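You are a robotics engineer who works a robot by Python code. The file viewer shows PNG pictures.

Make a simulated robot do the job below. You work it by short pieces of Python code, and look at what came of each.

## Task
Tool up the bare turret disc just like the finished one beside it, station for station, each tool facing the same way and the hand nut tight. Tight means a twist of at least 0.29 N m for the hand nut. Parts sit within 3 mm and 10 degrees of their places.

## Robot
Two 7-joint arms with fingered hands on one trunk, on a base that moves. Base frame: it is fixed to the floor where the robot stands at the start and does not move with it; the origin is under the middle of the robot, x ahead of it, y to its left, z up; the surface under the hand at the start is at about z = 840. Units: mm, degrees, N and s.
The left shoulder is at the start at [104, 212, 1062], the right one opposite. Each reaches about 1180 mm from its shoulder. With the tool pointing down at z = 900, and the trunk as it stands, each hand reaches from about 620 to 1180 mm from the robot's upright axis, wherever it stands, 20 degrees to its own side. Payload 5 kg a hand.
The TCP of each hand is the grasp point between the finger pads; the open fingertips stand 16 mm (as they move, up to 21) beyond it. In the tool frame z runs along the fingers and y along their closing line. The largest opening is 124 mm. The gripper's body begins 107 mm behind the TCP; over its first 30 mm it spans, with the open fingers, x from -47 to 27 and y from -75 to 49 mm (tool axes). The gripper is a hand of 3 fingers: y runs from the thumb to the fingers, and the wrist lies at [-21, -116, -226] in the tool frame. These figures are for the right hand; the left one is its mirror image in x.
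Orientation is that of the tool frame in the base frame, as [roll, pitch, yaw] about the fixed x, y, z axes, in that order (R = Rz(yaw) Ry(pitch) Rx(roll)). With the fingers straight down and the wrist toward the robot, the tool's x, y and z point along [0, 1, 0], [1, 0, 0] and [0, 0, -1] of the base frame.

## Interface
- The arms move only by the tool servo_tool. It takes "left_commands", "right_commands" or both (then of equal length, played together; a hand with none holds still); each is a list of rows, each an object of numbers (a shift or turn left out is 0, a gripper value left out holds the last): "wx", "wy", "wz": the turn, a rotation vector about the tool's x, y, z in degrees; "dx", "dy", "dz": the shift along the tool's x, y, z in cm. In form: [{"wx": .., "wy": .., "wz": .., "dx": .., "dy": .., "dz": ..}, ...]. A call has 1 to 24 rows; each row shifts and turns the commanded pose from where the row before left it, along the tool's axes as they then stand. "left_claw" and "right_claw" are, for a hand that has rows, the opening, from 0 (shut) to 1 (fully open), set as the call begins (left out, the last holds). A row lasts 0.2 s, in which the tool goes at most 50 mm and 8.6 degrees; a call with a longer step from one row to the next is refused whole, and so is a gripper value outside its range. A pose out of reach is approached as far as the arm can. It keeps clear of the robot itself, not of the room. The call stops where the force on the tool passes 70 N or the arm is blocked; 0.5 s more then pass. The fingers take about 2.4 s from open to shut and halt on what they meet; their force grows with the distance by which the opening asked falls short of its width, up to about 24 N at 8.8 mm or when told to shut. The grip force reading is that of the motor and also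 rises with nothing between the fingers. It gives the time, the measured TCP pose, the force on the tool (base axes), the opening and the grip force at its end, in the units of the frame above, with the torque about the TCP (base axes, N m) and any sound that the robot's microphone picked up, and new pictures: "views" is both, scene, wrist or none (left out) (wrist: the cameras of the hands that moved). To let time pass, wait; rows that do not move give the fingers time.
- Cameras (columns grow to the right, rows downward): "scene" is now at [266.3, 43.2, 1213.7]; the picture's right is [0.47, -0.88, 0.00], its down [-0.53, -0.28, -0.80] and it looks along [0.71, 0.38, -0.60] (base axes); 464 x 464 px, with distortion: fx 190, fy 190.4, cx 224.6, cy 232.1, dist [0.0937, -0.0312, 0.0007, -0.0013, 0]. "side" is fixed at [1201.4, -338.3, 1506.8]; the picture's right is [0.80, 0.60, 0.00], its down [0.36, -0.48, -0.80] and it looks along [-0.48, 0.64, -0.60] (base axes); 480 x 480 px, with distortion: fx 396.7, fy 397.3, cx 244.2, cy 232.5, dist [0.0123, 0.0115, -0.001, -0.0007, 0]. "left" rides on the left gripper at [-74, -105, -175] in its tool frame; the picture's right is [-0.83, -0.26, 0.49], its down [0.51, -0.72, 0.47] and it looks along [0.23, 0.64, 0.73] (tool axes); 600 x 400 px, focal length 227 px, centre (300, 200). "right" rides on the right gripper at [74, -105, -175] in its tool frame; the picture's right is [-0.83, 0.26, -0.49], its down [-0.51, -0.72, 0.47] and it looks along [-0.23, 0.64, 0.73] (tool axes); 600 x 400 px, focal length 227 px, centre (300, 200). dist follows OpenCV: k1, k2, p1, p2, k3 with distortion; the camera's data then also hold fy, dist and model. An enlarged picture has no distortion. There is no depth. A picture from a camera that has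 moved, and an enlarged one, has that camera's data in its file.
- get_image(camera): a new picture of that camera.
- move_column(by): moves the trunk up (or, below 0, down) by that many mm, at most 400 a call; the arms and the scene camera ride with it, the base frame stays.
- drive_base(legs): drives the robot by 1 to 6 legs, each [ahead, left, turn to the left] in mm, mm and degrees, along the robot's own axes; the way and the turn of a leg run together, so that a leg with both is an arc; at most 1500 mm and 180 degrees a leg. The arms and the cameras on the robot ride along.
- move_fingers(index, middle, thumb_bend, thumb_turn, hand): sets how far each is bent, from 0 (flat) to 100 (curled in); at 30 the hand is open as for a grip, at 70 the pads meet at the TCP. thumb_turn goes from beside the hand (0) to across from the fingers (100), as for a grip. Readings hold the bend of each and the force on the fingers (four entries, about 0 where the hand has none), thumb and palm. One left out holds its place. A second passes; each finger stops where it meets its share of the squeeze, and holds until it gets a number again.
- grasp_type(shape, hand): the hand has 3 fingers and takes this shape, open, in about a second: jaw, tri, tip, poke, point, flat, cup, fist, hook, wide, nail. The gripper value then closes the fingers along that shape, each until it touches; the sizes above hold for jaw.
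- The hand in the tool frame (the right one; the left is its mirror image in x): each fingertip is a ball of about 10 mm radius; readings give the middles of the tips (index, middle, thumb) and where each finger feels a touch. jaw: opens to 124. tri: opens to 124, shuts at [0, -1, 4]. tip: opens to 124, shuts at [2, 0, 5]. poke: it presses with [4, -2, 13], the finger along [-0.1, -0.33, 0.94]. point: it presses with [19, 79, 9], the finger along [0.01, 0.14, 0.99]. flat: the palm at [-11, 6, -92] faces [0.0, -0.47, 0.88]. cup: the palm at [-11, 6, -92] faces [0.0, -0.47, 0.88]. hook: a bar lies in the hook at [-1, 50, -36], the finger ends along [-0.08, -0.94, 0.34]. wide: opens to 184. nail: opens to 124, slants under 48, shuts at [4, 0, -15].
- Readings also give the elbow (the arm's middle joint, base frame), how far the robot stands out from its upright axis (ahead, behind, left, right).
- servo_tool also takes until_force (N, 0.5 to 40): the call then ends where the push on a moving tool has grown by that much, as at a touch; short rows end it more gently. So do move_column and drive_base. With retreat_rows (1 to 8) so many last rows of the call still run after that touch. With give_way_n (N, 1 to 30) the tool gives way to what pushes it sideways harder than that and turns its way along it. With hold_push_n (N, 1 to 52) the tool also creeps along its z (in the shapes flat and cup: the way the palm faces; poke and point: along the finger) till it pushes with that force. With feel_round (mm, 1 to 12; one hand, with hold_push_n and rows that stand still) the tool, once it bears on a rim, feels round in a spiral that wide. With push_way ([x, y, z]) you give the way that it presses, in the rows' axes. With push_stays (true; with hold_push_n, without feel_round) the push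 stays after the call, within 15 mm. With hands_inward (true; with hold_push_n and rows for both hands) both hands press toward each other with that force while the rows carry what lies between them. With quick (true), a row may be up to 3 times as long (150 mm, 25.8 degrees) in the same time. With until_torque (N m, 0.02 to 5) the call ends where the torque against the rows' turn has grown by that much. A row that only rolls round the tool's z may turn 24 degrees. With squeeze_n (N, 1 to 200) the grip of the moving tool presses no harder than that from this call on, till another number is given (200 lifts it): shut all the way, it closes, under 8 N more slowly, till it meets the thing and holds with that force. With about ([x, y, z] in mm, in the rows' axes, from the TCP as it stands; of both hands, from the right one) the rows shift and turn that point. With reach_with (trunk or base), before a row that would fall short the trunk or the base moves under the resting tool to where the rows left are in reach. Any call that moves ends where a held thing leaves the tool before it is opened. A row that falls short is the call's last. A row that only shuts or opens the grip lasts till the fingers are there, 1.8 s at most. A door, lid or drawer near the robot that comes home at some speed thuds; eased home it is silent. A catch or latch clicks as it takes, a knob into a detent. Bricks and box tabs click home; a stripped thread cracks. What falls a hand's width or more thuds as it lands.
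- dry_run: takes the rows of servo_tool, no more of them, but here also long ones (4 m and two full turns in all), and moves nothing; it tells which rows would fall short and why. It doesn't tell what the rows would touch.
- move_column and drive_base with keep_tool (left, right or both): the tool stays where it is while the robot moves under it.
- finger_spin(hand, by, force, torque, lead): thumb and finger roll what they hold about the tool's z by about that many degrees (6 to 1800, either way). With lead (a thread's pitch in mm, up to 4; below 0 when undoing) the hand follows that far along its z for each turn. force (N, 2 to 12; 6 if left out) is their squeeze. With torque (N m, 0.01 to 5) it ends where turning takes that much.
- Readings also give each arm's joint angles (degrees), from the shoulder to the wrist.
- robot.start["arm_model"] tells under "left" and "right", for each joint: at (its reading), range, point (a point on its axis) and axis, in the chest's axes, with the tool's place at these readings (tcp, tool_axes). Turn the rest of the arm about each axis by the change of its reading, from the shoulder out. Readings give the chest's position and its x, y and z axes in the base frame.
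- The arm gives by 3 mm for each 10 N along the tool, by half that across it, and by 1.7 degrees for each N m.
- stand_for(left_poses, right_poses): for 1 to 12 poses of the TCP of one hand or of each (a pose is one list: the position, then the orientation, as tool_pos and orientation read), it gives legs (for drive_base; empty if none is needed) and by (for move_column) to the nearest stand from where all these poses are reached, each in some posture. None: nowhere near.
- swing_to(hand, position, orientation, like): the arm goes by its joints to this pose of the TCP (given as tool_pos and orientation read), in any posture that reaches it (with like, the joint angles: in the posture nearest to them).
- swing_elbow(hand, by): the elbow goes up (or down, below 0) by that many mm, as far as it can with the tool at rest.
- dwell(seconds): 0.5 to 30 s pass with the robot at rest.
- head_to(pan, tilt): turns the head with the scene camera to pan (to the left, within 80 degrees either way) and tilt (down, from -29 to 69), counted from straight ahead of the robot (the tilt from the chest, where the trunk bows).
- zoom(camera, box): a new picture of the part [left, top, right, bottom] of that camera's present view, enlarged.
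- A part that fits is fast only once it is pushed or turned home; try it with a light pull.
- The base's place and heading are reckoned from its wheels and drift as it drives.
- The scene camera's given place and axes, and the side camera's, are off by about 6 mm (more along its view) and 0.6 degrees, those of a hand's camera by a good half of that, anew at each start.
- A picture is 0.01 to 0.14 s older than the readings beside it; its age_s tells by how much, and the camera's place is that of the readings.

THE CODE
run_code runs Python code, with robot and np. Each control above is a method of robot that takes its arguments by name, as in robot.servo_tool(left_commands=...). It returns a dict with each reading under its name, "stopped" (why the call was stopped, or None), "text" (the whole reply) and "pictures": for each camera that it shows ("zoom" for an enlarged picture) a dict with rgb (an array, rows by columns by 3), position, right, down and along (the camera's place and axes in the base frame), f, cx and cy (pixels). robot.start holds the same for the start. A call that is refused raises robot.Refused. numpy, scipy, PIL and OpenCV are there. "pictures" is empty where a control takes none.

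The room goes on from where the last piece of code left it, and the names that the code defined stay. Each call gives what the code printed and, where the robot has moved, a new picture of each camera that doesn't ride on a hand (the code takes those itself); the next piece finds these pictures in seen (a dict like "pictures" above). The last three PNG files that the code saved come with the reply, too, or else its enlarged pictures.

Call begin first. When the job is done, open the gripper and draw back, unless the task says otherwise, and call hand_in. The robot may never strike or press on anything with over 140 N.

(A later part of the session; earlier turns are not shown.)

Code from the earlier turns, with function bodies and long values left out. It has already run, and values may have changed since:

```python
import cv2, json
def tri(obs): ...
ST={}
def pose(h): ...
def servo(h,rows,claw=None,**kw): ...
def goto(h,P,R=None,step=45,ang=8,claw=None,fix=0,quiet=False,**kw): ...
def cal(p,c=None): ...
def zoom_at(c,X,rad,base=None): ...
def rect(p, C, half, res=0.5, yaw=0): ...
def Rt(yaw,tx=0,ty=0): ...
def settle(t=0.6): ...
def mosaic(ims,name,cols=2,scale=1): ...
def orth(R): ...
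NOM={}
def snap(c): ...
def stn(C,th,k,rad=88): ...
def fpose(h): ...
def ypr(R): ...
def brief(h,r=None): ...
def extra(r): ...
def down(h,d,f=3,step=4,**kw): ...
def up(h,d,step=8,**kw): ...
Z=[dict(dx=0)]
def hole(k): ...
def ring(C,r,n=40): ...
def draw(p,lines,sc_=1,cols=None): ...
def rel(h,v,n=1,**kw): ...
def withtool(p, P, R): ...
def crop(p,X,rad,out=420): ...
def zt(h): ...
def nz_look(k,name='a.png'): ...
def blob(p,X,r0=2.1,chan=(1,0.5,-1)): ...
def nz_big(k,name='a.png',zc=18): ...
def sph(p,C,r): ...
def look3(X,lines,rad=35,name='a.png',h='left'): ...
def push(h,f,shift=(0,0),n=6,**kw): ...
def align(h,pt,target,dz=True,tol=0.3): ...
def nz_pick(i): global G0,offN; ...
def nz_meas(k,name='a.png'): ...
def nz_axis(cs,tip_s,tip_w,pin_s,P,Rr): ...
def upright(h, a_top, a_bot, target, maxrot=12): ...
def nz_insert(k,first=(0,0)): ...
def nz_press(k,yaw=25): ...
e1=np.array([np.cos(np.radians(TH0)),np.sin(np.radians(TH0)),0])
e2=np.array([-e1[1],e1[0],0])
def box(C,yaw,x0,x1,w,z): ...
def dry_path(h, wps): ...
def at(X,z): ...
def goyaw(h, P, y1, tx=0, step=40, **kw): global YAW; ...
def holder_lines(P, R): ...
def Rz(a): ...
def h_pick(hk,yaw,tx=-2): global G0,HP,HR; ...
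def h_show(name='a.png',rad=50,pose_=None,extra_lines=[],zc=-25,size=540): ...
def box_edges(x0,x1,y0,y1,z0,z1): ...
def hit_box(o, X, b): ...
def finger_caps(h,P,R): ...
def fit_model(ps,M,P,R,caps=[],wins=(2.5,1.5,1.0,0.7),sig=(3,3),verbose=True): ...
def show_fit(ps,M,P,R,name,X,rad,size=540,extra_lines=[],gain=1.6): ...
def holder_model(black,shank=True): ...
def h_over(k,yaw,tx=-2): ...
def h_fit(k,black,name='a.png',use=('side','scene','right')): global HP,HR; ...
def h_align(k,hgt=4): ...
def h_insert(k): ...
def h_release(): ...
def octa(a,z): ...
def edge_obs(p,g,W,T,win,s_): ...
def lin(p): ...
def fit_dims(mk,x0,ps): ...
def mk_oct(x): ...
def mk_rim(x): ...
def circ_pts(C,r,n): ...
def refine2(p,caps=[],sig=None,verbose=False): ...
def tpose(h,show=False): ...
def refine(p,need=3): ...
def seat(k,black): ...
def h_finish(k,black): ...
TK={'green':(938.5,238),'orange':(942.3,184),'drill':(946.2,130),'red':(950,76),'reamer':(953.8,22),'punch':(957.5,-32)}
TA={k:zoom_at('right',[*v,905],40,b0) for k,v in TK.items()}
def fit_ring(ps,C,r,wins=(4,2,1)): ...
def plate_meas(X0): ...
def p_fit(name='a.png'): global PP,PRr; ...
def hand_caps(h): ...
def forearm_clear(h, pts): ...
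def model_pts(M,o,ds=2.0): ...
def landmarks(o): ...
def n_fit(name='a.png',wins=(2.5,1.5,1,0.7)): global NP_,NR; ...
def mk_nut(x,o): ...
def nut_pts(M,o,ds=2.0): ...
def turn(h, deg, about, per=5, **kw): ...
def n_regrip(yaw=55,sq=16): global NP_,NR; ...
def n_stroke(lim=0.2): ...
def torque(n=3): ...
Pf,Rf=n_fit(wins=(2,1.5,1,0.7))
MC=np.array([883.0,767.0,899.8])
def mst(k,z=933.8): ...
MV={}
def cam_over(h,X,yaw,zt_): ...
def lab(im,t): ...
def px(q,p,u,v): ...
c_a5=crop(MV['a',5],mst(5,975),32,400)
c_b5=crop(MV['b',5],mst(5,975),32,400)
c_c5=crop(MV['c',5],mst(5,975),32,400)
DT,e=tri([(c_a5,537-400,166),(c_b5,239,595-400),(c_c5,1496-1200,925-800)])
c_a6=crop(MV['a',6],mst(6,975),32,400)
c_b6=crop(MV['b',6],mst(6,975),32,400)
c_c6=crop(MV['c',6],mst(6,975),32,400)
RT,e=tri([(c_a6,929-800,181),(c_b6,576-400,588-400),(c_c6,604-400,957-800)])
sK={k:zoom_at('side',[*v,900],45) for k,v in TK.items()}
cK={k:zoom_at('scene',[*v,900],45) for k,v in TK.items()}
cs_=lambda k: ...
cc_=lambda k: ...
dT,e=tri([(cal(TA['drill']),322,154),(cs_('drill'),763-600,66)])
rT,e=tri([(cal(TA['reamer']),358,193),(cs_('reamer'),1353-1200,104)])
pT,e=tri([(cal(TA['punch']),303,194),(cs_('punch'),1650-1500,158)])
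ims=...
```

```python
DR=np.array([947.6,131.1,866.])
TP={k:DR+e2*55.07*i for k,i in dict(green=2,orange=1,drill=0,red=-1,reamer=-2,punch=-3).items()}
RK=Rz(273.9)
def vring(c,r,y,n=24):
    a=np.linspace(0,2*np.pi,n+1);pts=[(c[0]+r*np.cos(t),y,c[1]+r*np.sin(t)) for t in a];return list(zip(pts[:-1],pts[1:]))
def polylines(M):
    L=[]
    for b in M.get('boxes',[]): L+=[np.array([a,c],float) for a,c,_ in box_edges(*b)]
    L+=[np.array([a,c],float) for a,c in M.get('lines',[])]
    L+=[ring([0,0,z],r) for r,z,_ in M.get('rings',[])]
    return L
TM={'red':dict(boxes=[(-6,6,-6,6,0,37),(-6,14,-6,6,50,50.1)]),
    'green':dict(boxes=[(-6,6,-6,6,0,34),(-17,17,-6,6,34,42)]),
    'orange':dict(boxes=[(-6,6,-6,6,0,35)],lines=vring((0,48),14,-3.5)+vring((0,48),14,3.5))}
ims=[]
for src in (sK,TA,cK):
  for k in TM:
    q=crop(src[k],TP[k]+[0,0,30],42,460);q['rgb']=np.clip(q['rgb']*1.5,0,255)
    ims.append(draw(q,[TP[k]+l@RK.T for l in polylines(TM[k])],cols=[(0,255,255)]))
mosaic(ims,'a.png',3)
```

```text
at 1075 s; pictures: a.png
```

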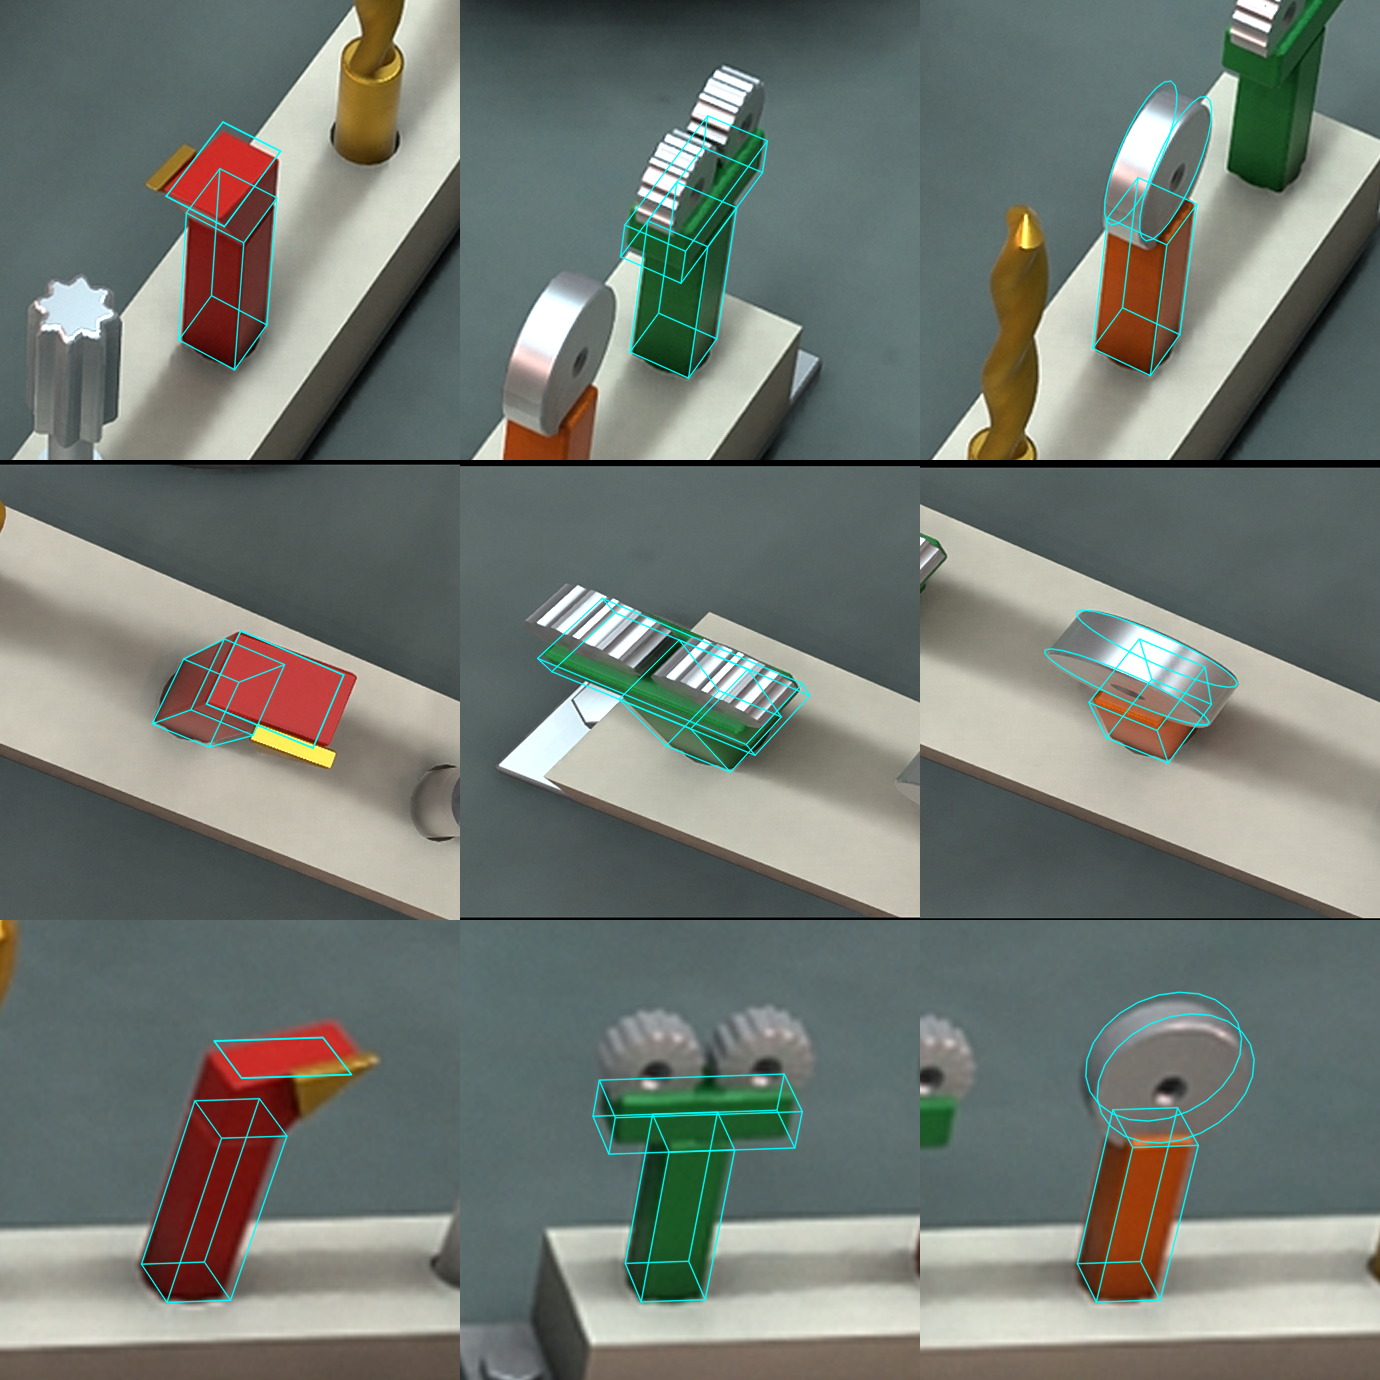

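```python
import inspect
print(TM)
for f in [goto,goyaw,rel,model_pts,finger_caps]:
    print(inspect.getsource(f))
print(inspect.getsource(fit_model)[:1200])
ims=[]
for c in ('side','scene'):
    p=zoom_at(c,[950,100,890],190); ims.append(crop(p,[950,100,890],190,700)['rgb'])
mosaic(ims,'a.png',2)
ims=[]
for c in ('side','scene'):
    p=zoom_at(c,[883,767,950],140); ims.append(crop(p,[883,767,950],140,700)['rgb'])
mosaic(ims,'b.png',2)
p=snap('right'); mosaic([p['rgb']],'c.png',1)
```

```text
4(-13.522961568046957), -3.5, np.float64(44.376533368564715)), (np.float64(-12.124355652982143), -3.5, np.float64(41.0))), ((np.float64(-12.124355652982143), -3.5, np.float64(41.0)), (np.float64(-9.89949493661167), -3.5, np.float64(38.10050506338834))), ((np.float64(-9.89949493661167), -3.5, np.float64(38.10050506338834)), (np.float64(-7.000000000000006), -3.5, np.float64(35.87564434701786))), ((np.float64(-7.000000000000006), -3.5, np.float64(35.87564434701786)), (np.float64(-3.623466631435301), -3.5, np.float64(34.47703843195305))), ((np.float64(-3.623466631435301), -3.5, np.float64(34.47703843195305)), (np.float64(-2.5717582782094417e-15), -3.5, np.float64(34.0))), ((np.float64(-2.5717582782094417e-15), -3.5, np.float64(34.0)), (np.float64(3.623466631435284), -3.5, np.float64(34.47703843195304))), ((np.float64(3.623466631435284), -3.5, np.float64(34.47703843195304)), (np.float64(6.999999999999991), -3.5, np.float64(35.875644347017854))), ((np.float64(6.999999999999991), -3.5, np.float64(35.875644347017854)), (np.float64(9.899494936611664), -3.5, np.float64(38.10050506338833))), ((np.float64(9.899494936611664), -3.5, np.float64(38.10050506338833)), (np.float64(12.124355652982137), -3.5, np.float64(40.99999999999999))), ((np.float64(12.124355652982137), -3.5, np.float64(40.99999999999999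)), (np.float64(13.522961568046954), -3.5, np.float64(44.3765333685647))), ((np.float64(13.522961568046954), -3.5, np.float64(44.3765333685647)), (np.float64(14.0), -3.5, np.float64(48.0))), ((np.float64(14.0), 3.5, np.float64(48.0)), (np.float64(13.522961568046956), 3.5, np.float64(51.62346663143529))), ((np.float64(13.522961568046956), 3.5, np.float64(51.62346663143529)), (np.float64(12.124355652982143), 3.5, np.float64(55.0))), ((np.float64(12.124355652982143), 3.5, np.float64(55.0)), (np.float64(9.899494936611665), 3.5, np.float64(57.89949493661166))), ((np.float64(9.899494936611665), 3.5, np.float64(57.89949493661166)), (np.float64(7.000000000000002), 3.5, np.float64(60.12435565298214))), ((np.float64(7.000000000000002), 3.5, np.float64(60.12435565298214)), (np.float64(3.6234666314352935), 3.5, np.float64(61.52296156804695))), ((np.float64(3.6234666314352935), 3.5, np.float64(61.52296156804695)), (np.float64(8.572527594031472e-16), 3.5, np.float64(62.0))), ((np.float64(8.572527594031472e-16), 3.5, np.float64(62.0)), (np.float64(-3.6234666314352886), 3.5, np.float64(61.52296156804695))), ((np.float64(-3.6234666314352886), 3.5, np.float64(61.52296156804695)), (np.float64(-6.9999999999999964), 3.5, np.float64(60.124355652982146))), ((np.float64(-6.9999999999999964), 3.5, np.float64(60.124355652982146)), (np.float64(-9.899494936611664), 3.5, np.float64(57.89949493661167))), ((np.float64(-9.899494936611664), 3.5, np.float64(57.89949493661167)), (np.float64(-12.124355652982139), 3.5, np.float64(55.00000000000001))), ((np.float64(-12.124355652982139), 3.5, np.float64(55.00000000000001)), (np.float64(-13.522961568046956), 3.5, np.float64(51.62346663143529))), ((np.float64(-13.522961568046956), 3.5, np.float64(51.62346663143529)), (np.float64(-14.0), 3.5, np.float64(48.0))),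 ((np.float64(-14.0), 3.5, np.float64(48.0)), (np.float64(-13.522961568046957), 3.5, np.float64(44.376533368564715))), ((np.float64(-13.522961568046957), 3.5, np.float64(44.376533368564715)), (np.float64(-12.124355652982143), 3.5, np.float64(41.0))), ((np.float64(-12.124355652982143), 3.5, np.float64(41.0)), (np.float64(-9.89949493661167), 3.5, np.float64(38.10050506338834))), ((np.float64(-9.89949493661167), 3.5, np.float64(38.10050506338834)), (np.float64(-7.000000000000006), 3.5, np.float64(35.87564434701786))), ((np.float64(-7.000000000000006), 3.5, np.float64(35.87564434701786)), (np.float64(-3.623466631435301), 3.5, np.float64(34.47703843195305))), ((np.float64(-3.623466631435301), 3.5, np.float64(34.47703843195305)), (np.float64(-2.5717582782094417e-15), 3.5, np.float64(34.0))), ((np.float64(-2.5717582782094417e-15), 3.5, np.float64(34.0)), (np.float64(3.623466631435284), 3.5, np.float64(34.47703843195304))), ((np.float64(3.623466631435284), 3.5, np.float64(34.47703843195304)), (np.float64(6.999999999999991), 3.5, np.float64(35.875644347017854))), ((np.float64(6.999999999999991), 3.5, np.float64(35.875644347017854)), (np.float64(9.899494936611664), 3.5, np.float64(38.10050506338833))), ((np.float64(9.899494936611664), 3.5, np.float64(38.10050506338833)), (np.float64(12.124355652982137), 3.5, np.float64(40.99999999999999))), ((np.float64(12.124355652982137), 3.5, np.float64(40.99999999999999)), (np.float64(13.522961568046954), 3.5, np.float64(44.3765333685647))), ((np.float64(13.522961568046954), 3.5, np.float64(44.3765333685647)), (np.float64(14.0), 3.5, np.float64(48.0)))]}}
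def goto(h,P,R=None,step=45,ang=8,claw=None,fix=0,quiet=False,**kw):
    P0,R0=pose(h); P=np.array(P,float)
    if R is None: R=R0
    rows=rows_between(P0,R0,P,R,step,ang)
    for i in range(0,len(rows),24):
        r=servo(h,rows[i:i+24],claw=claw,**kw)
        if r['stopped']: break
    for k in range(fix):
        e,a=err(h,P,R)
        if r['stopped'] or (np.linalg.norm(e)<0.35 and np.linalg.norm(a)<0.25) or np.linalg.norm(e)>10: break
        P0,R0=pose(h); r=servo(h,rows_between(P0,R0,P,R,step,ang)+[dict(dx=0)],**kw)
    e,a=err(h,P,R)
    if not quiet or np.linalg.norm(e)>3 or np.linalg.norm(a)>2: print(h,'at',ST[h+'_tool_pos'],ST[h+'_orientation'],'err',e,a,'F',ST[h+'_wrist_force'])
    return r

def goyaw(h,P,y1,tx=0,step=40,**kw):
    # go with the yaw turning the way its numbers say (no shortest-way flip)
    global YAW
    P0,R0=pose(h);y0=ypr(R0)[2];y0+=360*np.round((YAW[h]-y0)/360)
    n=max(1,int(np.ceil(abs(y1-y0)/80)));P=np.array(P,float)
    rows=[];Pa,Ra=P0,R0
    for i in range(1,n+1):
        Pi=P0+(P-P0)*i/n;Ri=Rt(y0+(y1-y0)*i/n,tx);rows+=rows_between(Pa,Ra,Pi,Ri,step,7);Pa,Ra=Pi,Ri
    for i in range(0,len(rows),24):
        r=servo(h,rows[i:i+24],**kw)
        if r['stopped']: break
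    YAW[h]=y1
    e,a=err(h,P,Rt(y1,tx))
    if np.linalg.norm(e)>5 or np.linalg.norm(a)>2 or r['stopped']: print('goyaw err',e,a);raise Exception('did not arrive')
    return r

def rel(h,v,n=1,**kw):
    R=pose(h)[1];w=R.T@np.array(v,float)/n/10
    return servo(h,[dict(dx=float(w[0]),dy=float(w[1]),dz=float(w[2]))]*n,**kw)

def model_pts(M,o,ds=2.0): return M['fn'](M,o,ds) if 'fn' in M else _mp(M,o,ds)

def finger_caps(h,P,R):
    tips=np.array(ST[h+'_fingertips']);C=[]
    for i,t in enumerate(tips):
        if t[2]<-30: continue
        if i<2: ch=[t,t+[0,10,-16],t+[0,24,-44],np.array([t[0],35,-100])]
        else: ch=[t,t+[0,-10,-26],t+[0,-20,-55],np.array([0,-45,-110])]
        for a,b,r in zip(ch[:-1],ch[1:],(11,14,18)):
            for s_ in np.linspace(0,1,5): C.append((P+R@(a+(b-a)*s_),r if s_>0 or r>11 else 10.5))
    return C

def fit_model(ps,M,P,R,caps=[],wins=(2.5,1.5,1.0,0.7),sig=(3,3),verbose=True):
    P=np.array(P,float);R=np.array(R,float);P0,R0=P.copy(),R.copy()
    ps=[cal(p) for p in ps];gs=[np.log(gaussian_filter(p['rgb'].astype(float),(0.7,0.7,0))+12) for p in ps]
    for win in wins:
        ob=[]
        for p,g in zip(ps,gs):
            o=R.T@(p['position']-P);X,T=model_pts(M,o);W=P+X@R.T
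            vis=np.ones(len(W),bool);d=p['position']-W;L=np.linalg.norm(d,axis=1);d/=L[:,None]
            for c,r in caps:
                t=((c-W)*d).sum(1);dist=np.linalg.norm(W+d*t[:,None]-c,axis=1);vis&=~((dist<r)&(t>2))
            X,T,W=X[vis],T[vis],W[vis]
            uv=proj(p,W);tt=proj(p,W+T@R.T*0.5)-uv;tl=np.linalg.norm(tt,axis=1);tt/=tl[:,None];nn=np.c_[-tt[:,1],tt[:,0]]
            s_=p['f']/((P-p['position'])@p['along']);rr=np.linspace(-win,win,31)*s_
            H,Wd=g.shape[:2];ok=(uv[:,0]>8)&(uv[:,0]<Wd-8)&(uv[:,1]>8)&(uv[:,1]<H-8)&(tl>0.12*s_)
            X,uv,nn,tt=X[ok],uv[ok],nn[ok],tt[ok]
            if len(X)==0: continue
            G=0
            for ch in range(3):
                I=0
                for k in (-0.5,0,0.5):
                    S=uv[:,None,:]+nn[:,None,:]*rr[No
at 1075 s; pictures: a.png, b.png, c.png
```

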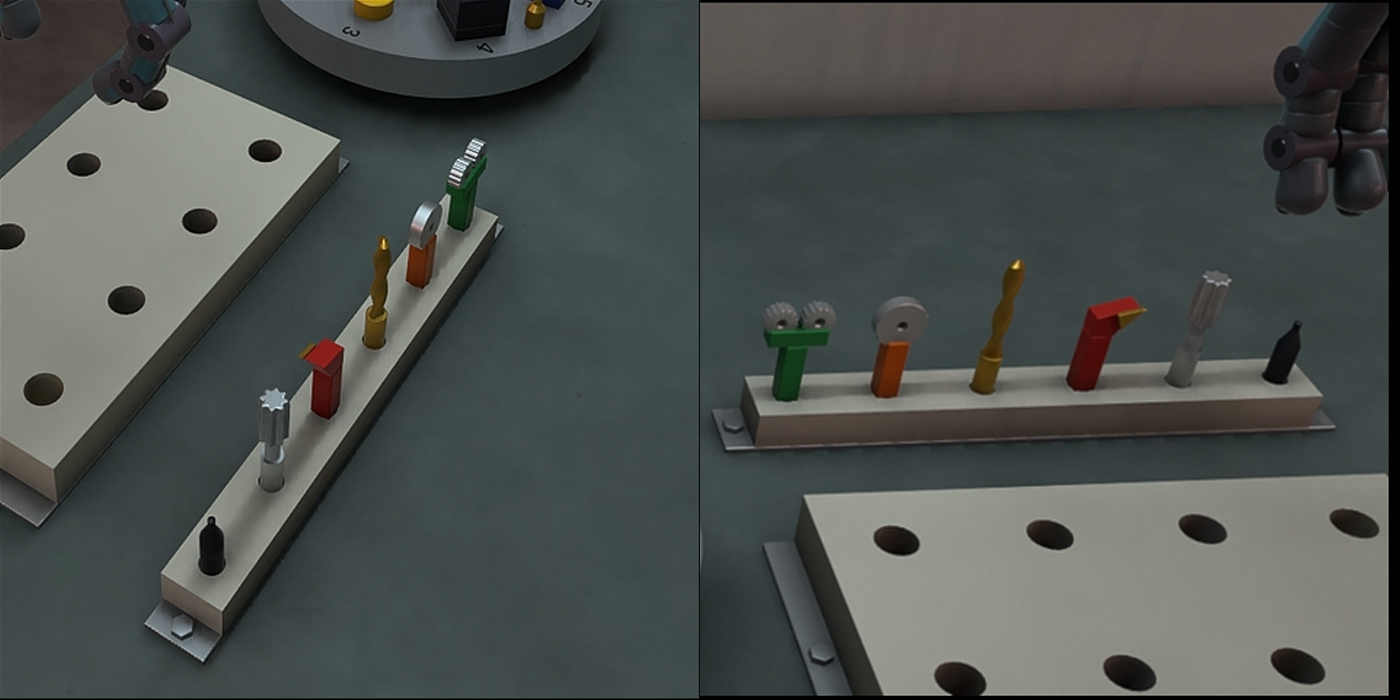

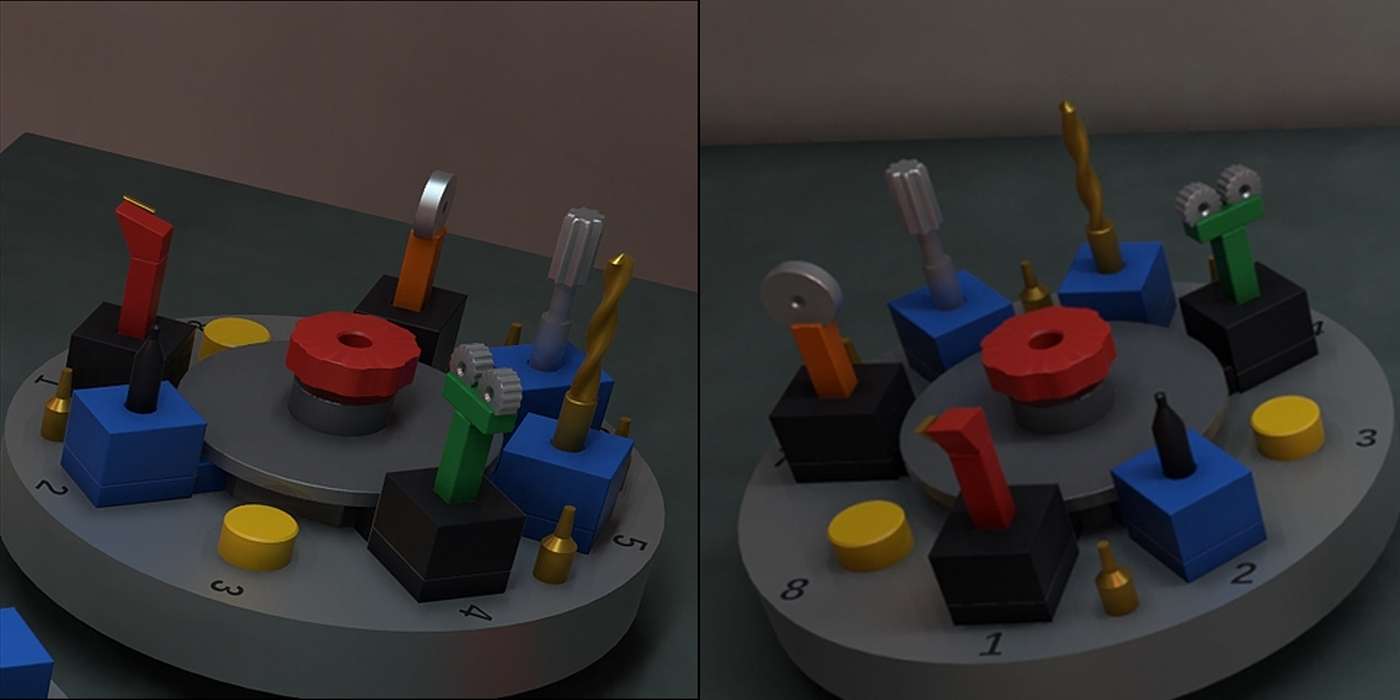

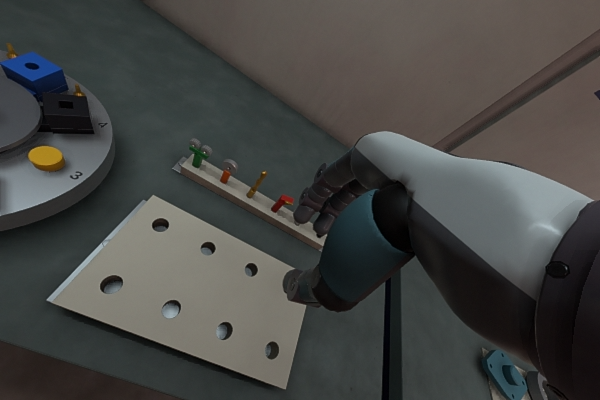

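```python
print(ST['right_fingertips'], ST['right_opening'])
top=lambda k: hole(k)+[0,0,34]
print(dry_path('right',[(at(TP['red'],1000),4),(at(TP['red'],892),4),(at(TP['red'],1020),4),(at(top(1),1020),-86),(at(top(1),955),-86)]))
goyaw('right',at(TP['red'],1010),4,claw=0.3); settle()
P,Rr,n=tpose('right',True)
print(ST['right_fingertips'], ST['right_opening'])
X=TP['red']+[0,0,25]
ps=[zoom_at(c,X,45) for c in('side','scene','right')]; ps[2]=withtool(ps[2],P,Rr)
Rk=Rz(RK) if np.isscalar(RK) else RK
print(RK)
show_fit(ps,TM['red'],TP['red'],Rk,'a.png',X,45)
```

```text
[[12.9, 32.8, 4.5], [-11.5, 32.8, 5.1], [0.5, -34.3, 2.6]] 48.2
every row is in reach
tpose 0 [ 952.19   75.52 1008.97] [0.22 0.02 3.93] reading [952.4, 75.7, 1008.9]
[[12.6, 28.3, 5.1], [-12.3, 28.2, 5.9], [-0.8, -30.2, 4.7]] 36.6
[[ 0.07  1.    0.  ]
 [-1.    0.07  0.  ]
 [ 0.    0.    1.  ]]
at 1078 s; pictures: scene, side, a.png
```

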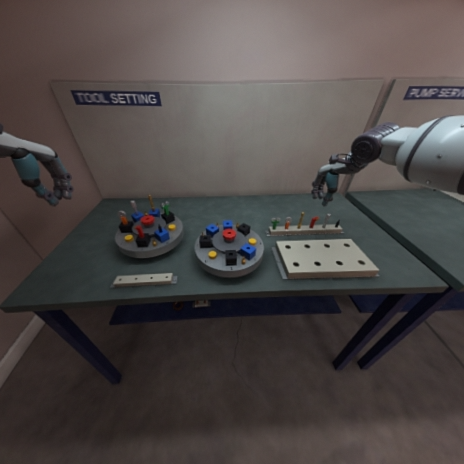

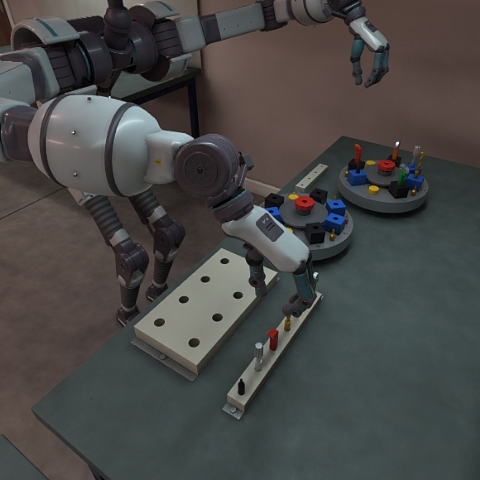

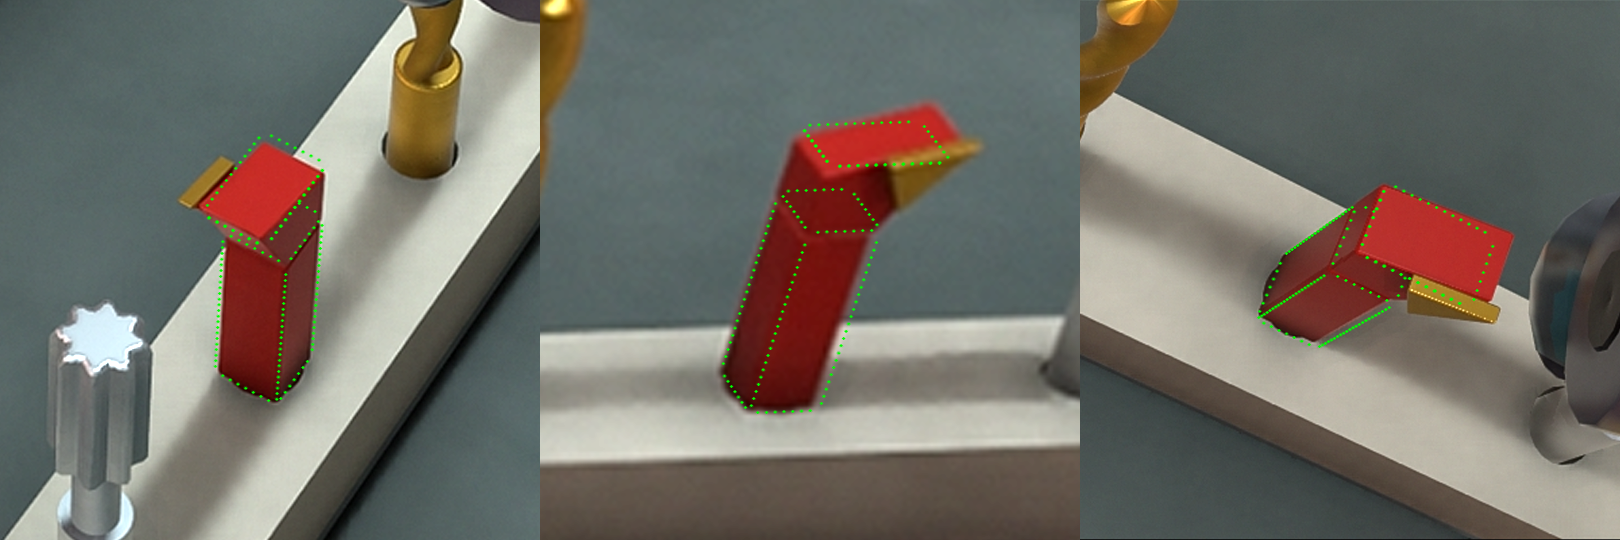

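```python
goto('right',at(TP['red'],945),Rt(4),step=25,quiet=True); settle()
P,Rr=fpose('right')[:2]; print(P,ypr(Rr))
d=TP['red'][:2]-P[:2]; rel('right',[d[0],d[1],0]); 
r=down('right',zt('right')-891,f=3,step=5); settle()
P,Rr,n=tpose('right',True)
ps=[zoom_at(c,X,45) for c in('side','scene','right')]; ps[2]=withtool(ps[2],P,Rr)
show_fit(ps,TM['red'],TP['red'],RK,'a.png',X,45)
```

```text
right at [949.4, 75.4, 947.3] [179.8, 0.0, 94.0] err [ 1.95  0.76 -2.3 ] [-0.01  0.2   0.  ] F [0.3, 0.1, 0.3]
[949.81  76.08 947.01] [-0.24  0.04  4.01]
right [952.8, 75.9, 891.7] [-0.2  0.   4. ] F [-0.3, -0.5, -0.2] M [0.01, 0.04, 0.0] open 36.6 gf 0.2 ff [0.1, 0.0, 0.0, 0.0, 0.1, 0.0] tips [[12.6, 28.3, 5.1], [-12.3, 28.2, 5.9], [-0.8, -30.2, 4.7]]
tpose 0 [951.99  76.37 891.22] [-0.22  0.03  3.99] reading [952.7, 76.0, 891.7]
at 1085 s; pictures: scene, side, a.png
```

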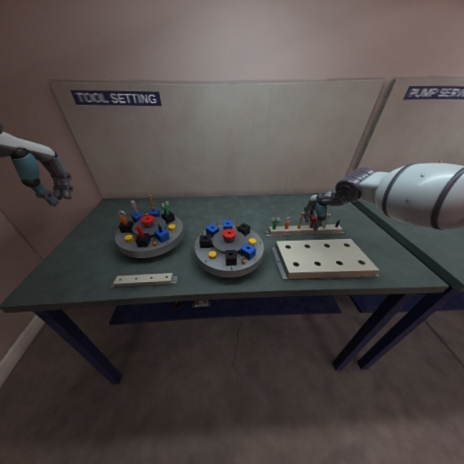

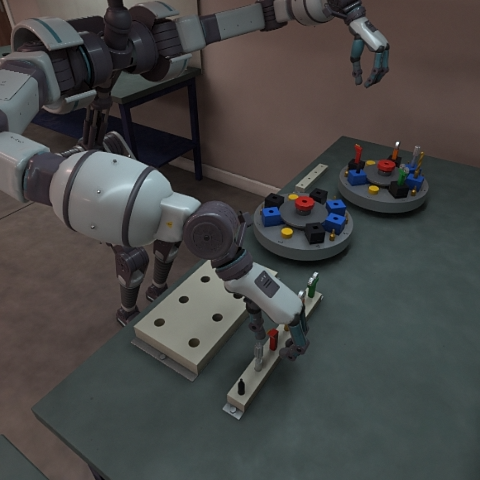

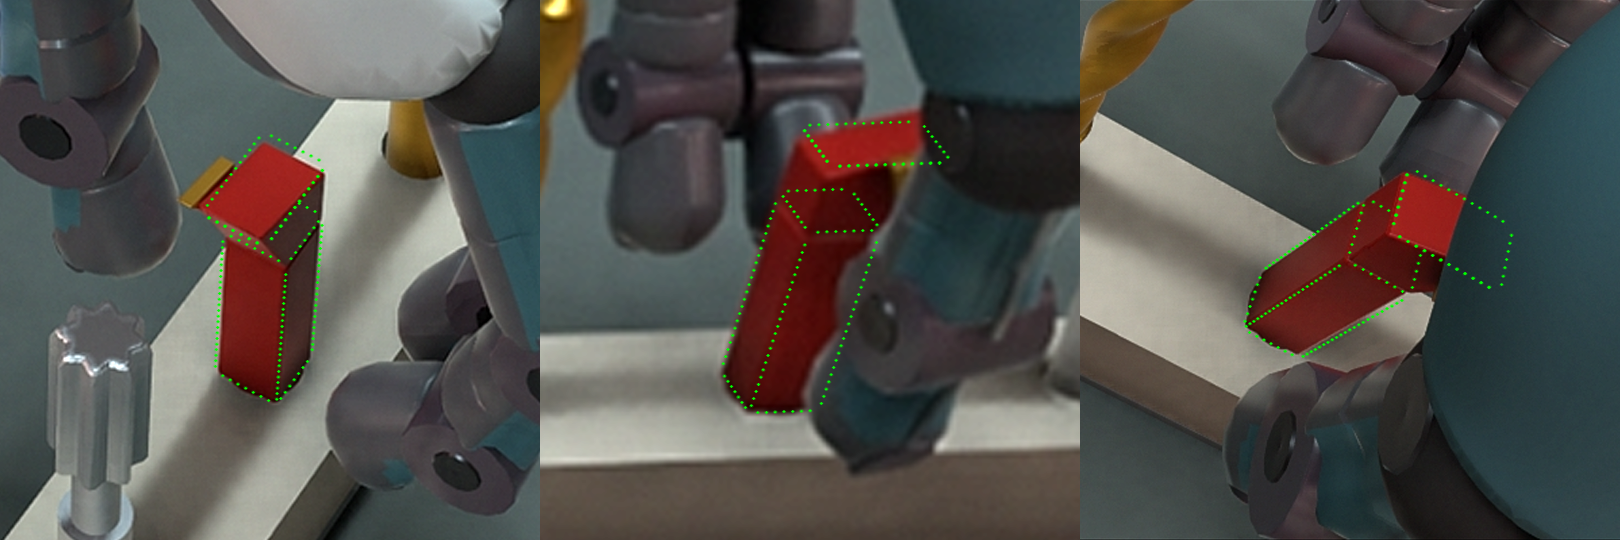

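```python
r=servo('right',Z*6,claw=0.0,squeeze_n=10); settle(); brief('right'); print(ST.get('right_touches'), [k for k in ST if 'touch' in k])
P,Rr=fpose('right')[:2]
ps=[zoom_at(c,X,45) for c in('side','scene','right')]; ps[2]=withtool(ps[2],P,Rr)
show_fit(ps,TM['red'],TP['red'],RK,'a.png',X,45)
print(r['text'][-1200:])
```

```text
right [951.7, 76.5, 890.9] [-0.2  0.   4. ] F [-2.5, 0.5, -0.3] M [0.02, 0.0, -0.01] open 2.6 gf 9.6 ff [5.4, 5.6, 0.1, 0.0, 8.7, 0.1] tips [[12.1, 8.9, 5.4], [-12.5, 10.1, 3.9], [0.0, -11.4, 3.4]]
None ['right_touch', 'left_touch']
hape: tri
left_bend: [66.0, 66.0, 67.0, 100.0]
left_finger forces: [0.1, 0.0, 0.1, 0.1, 0.0, 0.1]
left_fingertips: [[-11.5, 16.2, 5.3], [12.7, 16.5, 5.2], [-0.2, -17.0, 4.0]]
left_joint angles: [137.7, 77.7, -92.1, 108.3, 79.8, -71.7, 32.0]
left_elbow: [219.7, 1113.1, 1246.7]
right_tool_pos: [952.3, 75.9, 891.7]
right_orientation: [179.8, 0.0, 94.0]
right_wrist_force: [-2.3, 0.2, 0.6]
right_mean force: [-0.4, 0.15, 0.07]
right_moment: [0.01, 0.0, -0.04]
right_opening: 2.3
right_gripper_force: 9.4
right_shape: tri
right_bend: [69.0, 70.0, 69.0, 100.0]
right_finger forces: [5.0, 4.6, 0.1, 0.0, 8.1, 0.0]
right_fingertips: [[12.0, 10.1, 5.3], [-12.5, 10.1, 3.9], [0.2, -12.4, 3.8]]
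right_touch: [[6.3, 7.7, 5.3], [-6.1, 7.4, 4.2], [-0.4, -4.1, 4.1]]
right_joint angles: [122.3, 49.7, -106.1, 76.3, 75.6, -43.4, 32.4]
right_elbow: [435.5, -114.1, 1216.0]
right joints allow a turn about the tool's z of: [130.0, -80.0]
trunk travel left (down, up): [-402.0, 161.0]
robot x, y, heading: [16.9, 438.1, 0.6]
stands out: [997.0, 270.0, 751.0, 639.0]
chest position: [75.2, 440.3, 1216.5]
chest axes: [[0.8699, 0.008, -0.4932], [-0.0091, 1.0, 0.0], [0.4932, 0.0045, 0.8699]]
head pan, tilt: [0.0, 37.9]
at 1088 s; pictures: scene, side, a.png
```

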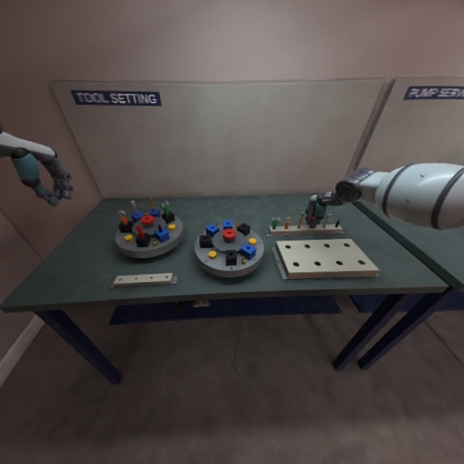

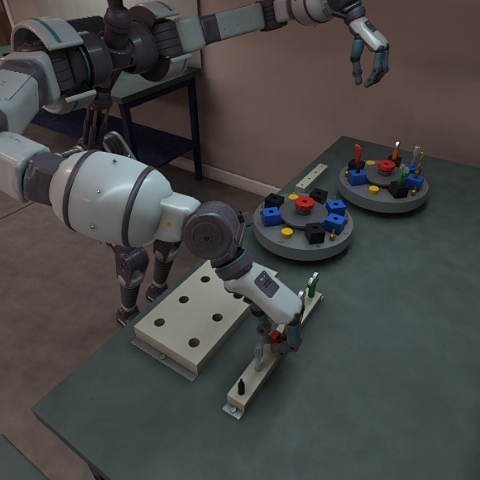

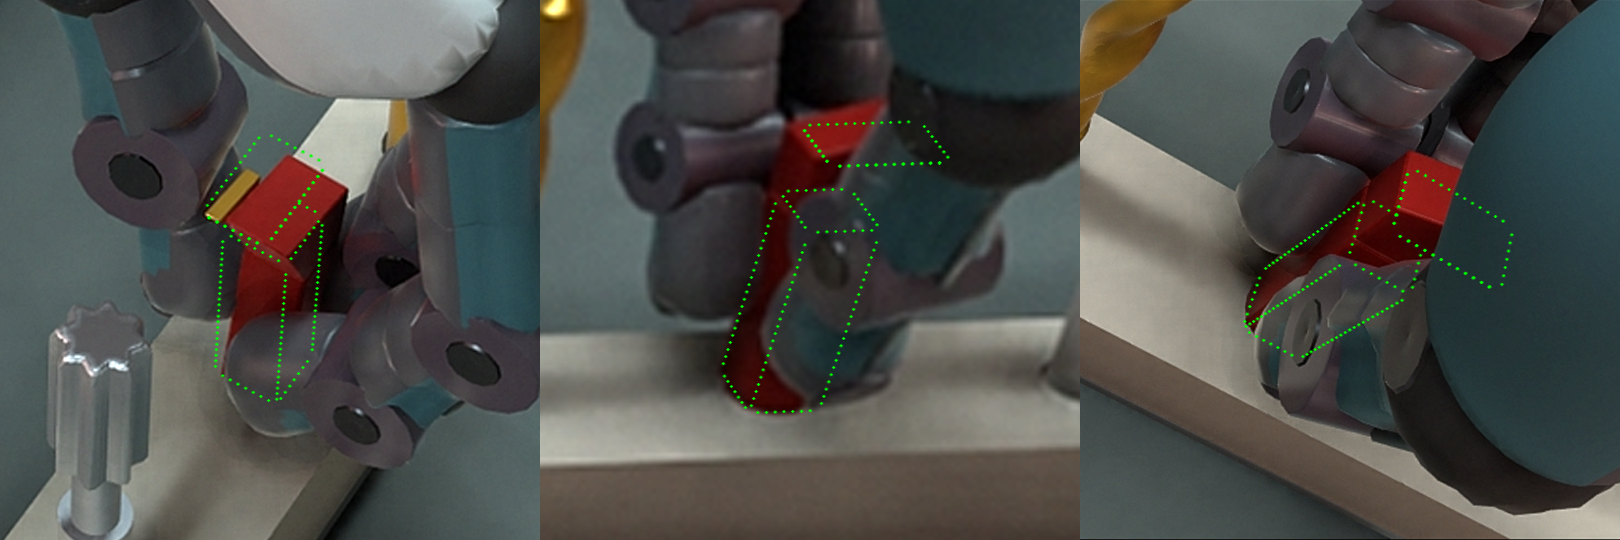

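```python
r=servo('right',Z*4,claw=0.13); settle(0.5)
P=fpose('right')[0]; tg=at(TP['red'],891.2)-2.2*np.r_[e1[:2],0]; print(P,tg,e1)
rel('right',tg-P); settle(0.5)
r=servo('right',Z*5,claw=0.0,squeeze_n=10); settle(); brief('right'); print(ST['right_touch'])
P,Rr=fpose('right')[:2]
ps=[zoom_at(c,X,45) for c in('side','scene','right')]; ps[2]=withtool(ps[2],P,Rr)
show_fit(ps,TM['red'],TP['red'],RK,'a.png',X,45)
```

```text
[951.89  76.12 890.67] [949.15  76.01 891.2 ] [1.   0.07 0.  ]
right [949.4, 76.9, 890.7] [-0.2  0.   4. ] F [1.9, 1.0, 0.9] M [-0.02, -0.01, 0.01] open 5.2 gf 9.5 ff [4.3, 3.7, 0.0, 0.1, 4.8, 0.0] tips [[12.5, 11.1, 4.9], [-11.8, 10.9, 4.8], [0.4, -13.9, 3.1]]
[[5.8, 6.6, 5.1], [-6.0, 5.8, 5.1], [-0.9, -6.0, 3.6]]
at 1094 s; pictures: scene, side, a.png
```

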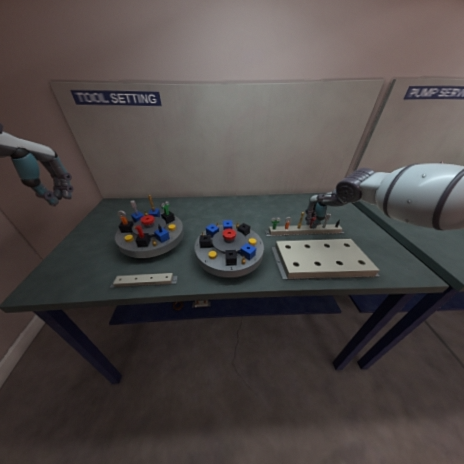

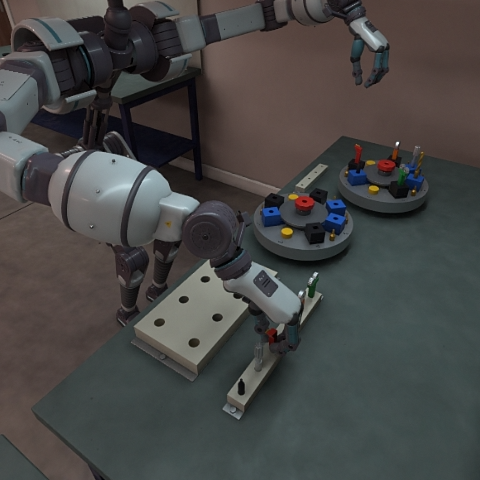

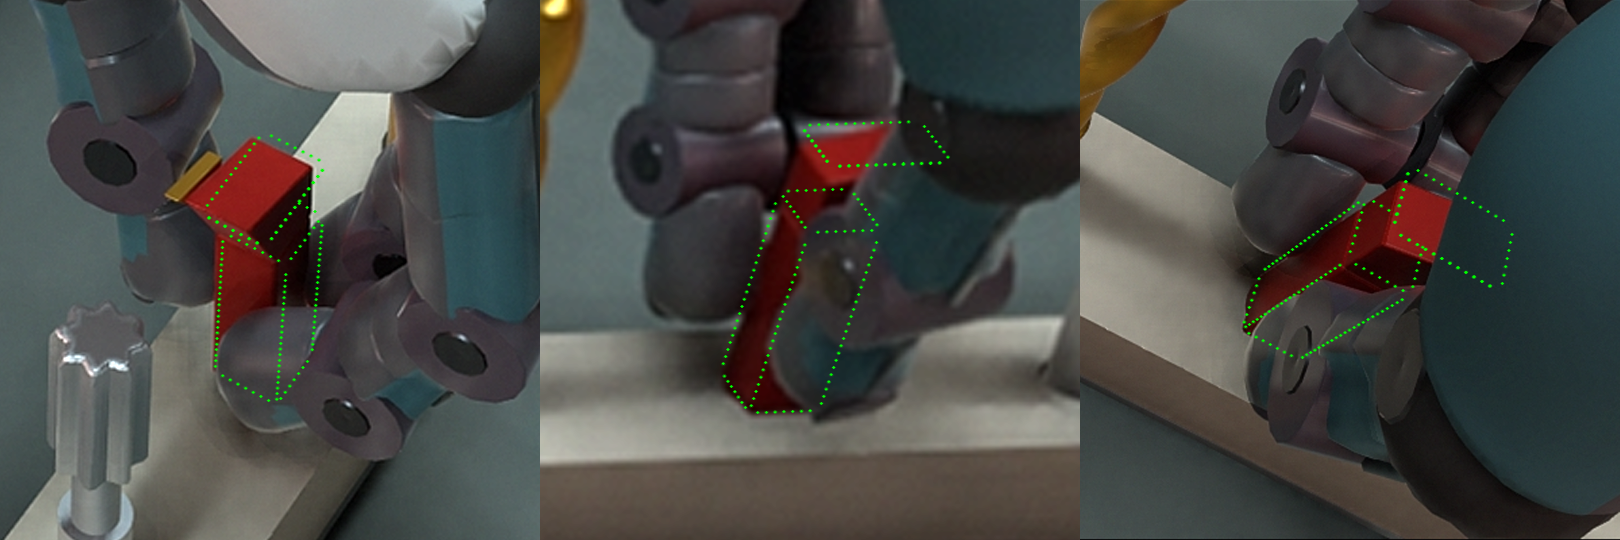

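```python
rel('right',1.0*e1+[0,-0.3,0]); settle(0.6); brief('right')
RED_PICK=fpose('right')[:2]
r=rel('right',[0,0,36],9,until_force=8); extra(r); brief('right')
r=rel('right',[0,0,40],4); settle(); brief('right'); print(ST['right_touch'])
P,Rr=fpose('right')[:2]
HP=RED_PICK[1].T@(TP['red']-RED_PICK[0]); HR=RED_PICK[1].T@RK
X=P+Rr@HP
ps=[zoom_at(c,X+[0,0,12],50) for c in('side','scene','right')]; ps[2]=withtool(ps[2],P,Rr)
show_fit(ps,TM['red'],X,Rr@HR,'a.png',X+[0,0,12],50)
```

```text
right [949.5, 76.5, 889.9] [-0.2  0.   4. ] F [0.3, 0.9, 0.6] M [0.03, -0.02, -0.01] open 4.7 gf 7.2 ff [6.0, 3.7, 0.1, 0.0, 6.2, 0.1] tips [[12.7, 10.1, 4.2], [-13.2, 7.4, 4.1], [-1.0, -13.3, 2.7]]
  > right_touch: [[5.4, 6.9, 5.0], [-6.0, 7.2, 2.5], [0.0, -4.4, 3.2]]
right [948.6, 75.1, 927.7] [-0.2  0.   4. ] F [0.2, 0.2, -1.2] M [0.02, -0.01, 0.0] open 3.5 gf 10.0 ff [8.2, 5.8, 0.0, 0.0, 7.7, 0.0] tips [[12.4, 10.9, 4.7], [-12.5, 6.9, 2.9], [-0.1, -12.8, 2.7]]
right [950.2, 76.0, 965.9] [-0.2  0.   4. ] F [1.0, 0.5, -0.8] M [0.0, 0.01, -0.01] open 0.8 gf 10.3 ff [7.9, 7.8, 0.1, 0.0, 6.5, 0.0] tips [[12.7, 8.7, 4.9], [-13.5, 4.9, 3.5], [0.2, -10.0, 1.6]]
[[6.0, 8.8, 4.1], [-6.3, 9.1, 2.2], [-0.3, -2.3, 2.3]]
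at 1099 s; pictures: scene, side, a.png
```

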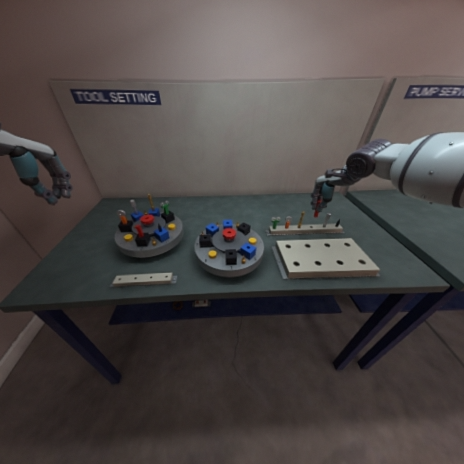

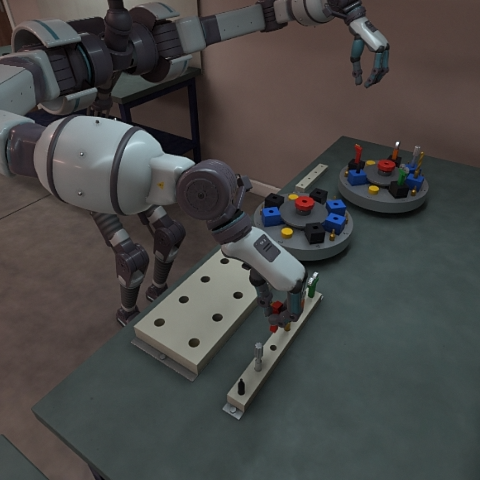

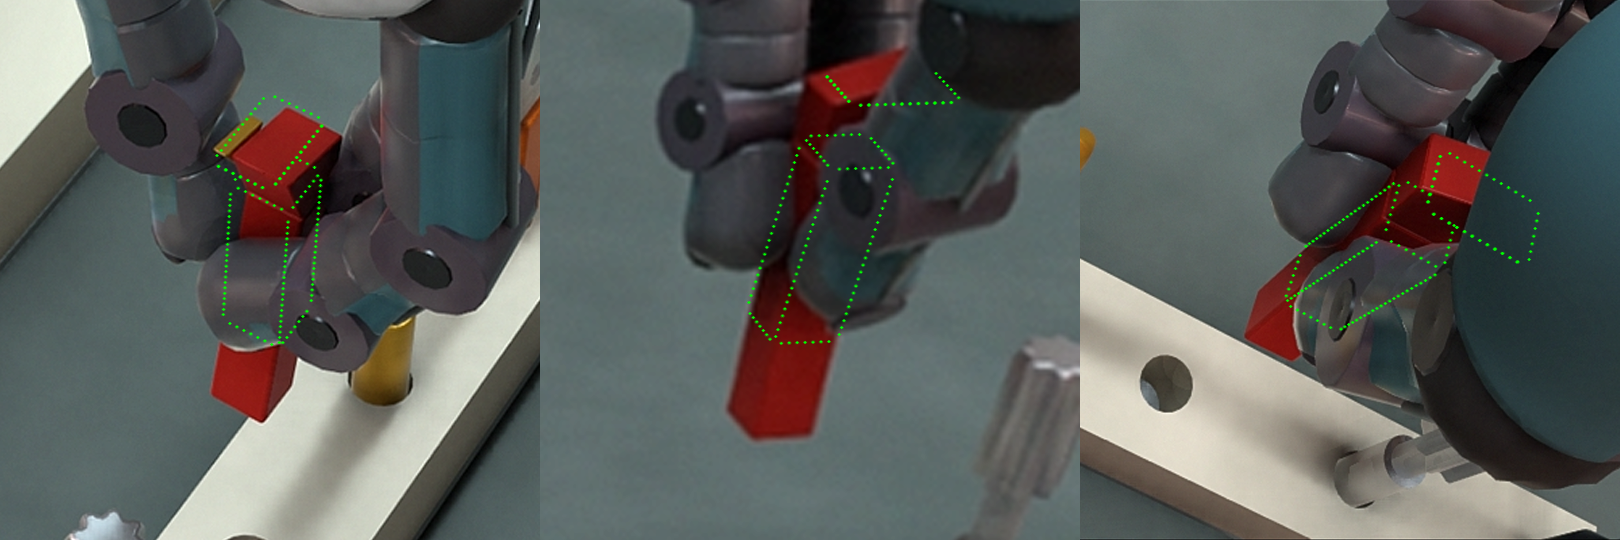

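```python
settle(1.0); brief('right'); print(ST['right_touch'])
goyaw('right',at(TP['red'],1030),4,step=25)
goyaw('right',at(top(1),1030),-86,step=30); settle(); brief('right'); print(ST['right_touch'])
goto('right',at(top(1),1000),Rt(-86),step=15,quiet=True); settle()
P,Rr,n=tpose('right',True)
X=P+Rr@HP
def sq_model(w=6,z0=-22,z1=35): return dict(boxes=[((-w,w),(-w,w),(z0,z1))])
print(TM['red'].keys(), TM['red']['boxes'], TM['red'].get('lines'))
ps=[zoom_at(c,X+[0,0,5],55) for c in('side','scene','right')]; ps[2]=withtool(ps[2],P,Rr); ps[1]=refine(ps[1],3)[0]
show_fit(ps,TM['red'],X,Rr@HR,'a.png',X+[0,0,5],55)
```

```text
right [950.1, 76.0, 965.9] [-0.2  0.   4. ] F [0.2, -0.5, -1.1] M [-0.03, -0.02, -0.01] open 0.8 gf 9.4 ff [7.9, 7.9, 0.0, 0.0, 6.5, 0.0] tips [[12.7, 8.7, 4.9], [-13.5, 4.9, 3.5], [0.2, -10.0, 1.6]]
[[6.6, 8.8, 4.9], [-6.5, 8.1, 1.9], [0.0, -1.4, 2.9]]
right [708.8, 435.6, 1029.9] [  0.    0.1 -85.7] F [-0.2, 0.4, -0.5] M [0.03, -0.02, 0.01] open 0.8 gf 9.6 ff [7.4, 7.5, 0.1, 0.0, 6.3, 0.0] tips [[12.7, 8.7, 4.9], [-13.5, 4.9, 3.5], [0.2, -10.0, 1.6]]
[[6.9, 9.5, 2.8], [-5.3, 9.6, 1.6], [0.3, -2.4, 3.0]]
refine2 right [-0.25 -0.83  0.06  0.17 -0.03  0.13] 590 411
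tpose 411 [ 708.69  434.89 1000.09] [ -0.04  -0.19 -86.29] reading [707.6, 435.0, 999.2]
dict_keys(['boxes']) [(-6, 6, -6, 6, 0, 37), (-6, 14, -6, 6, 50, 50.1)] None
at 1108 s; pictures: scene, side, a.png
```

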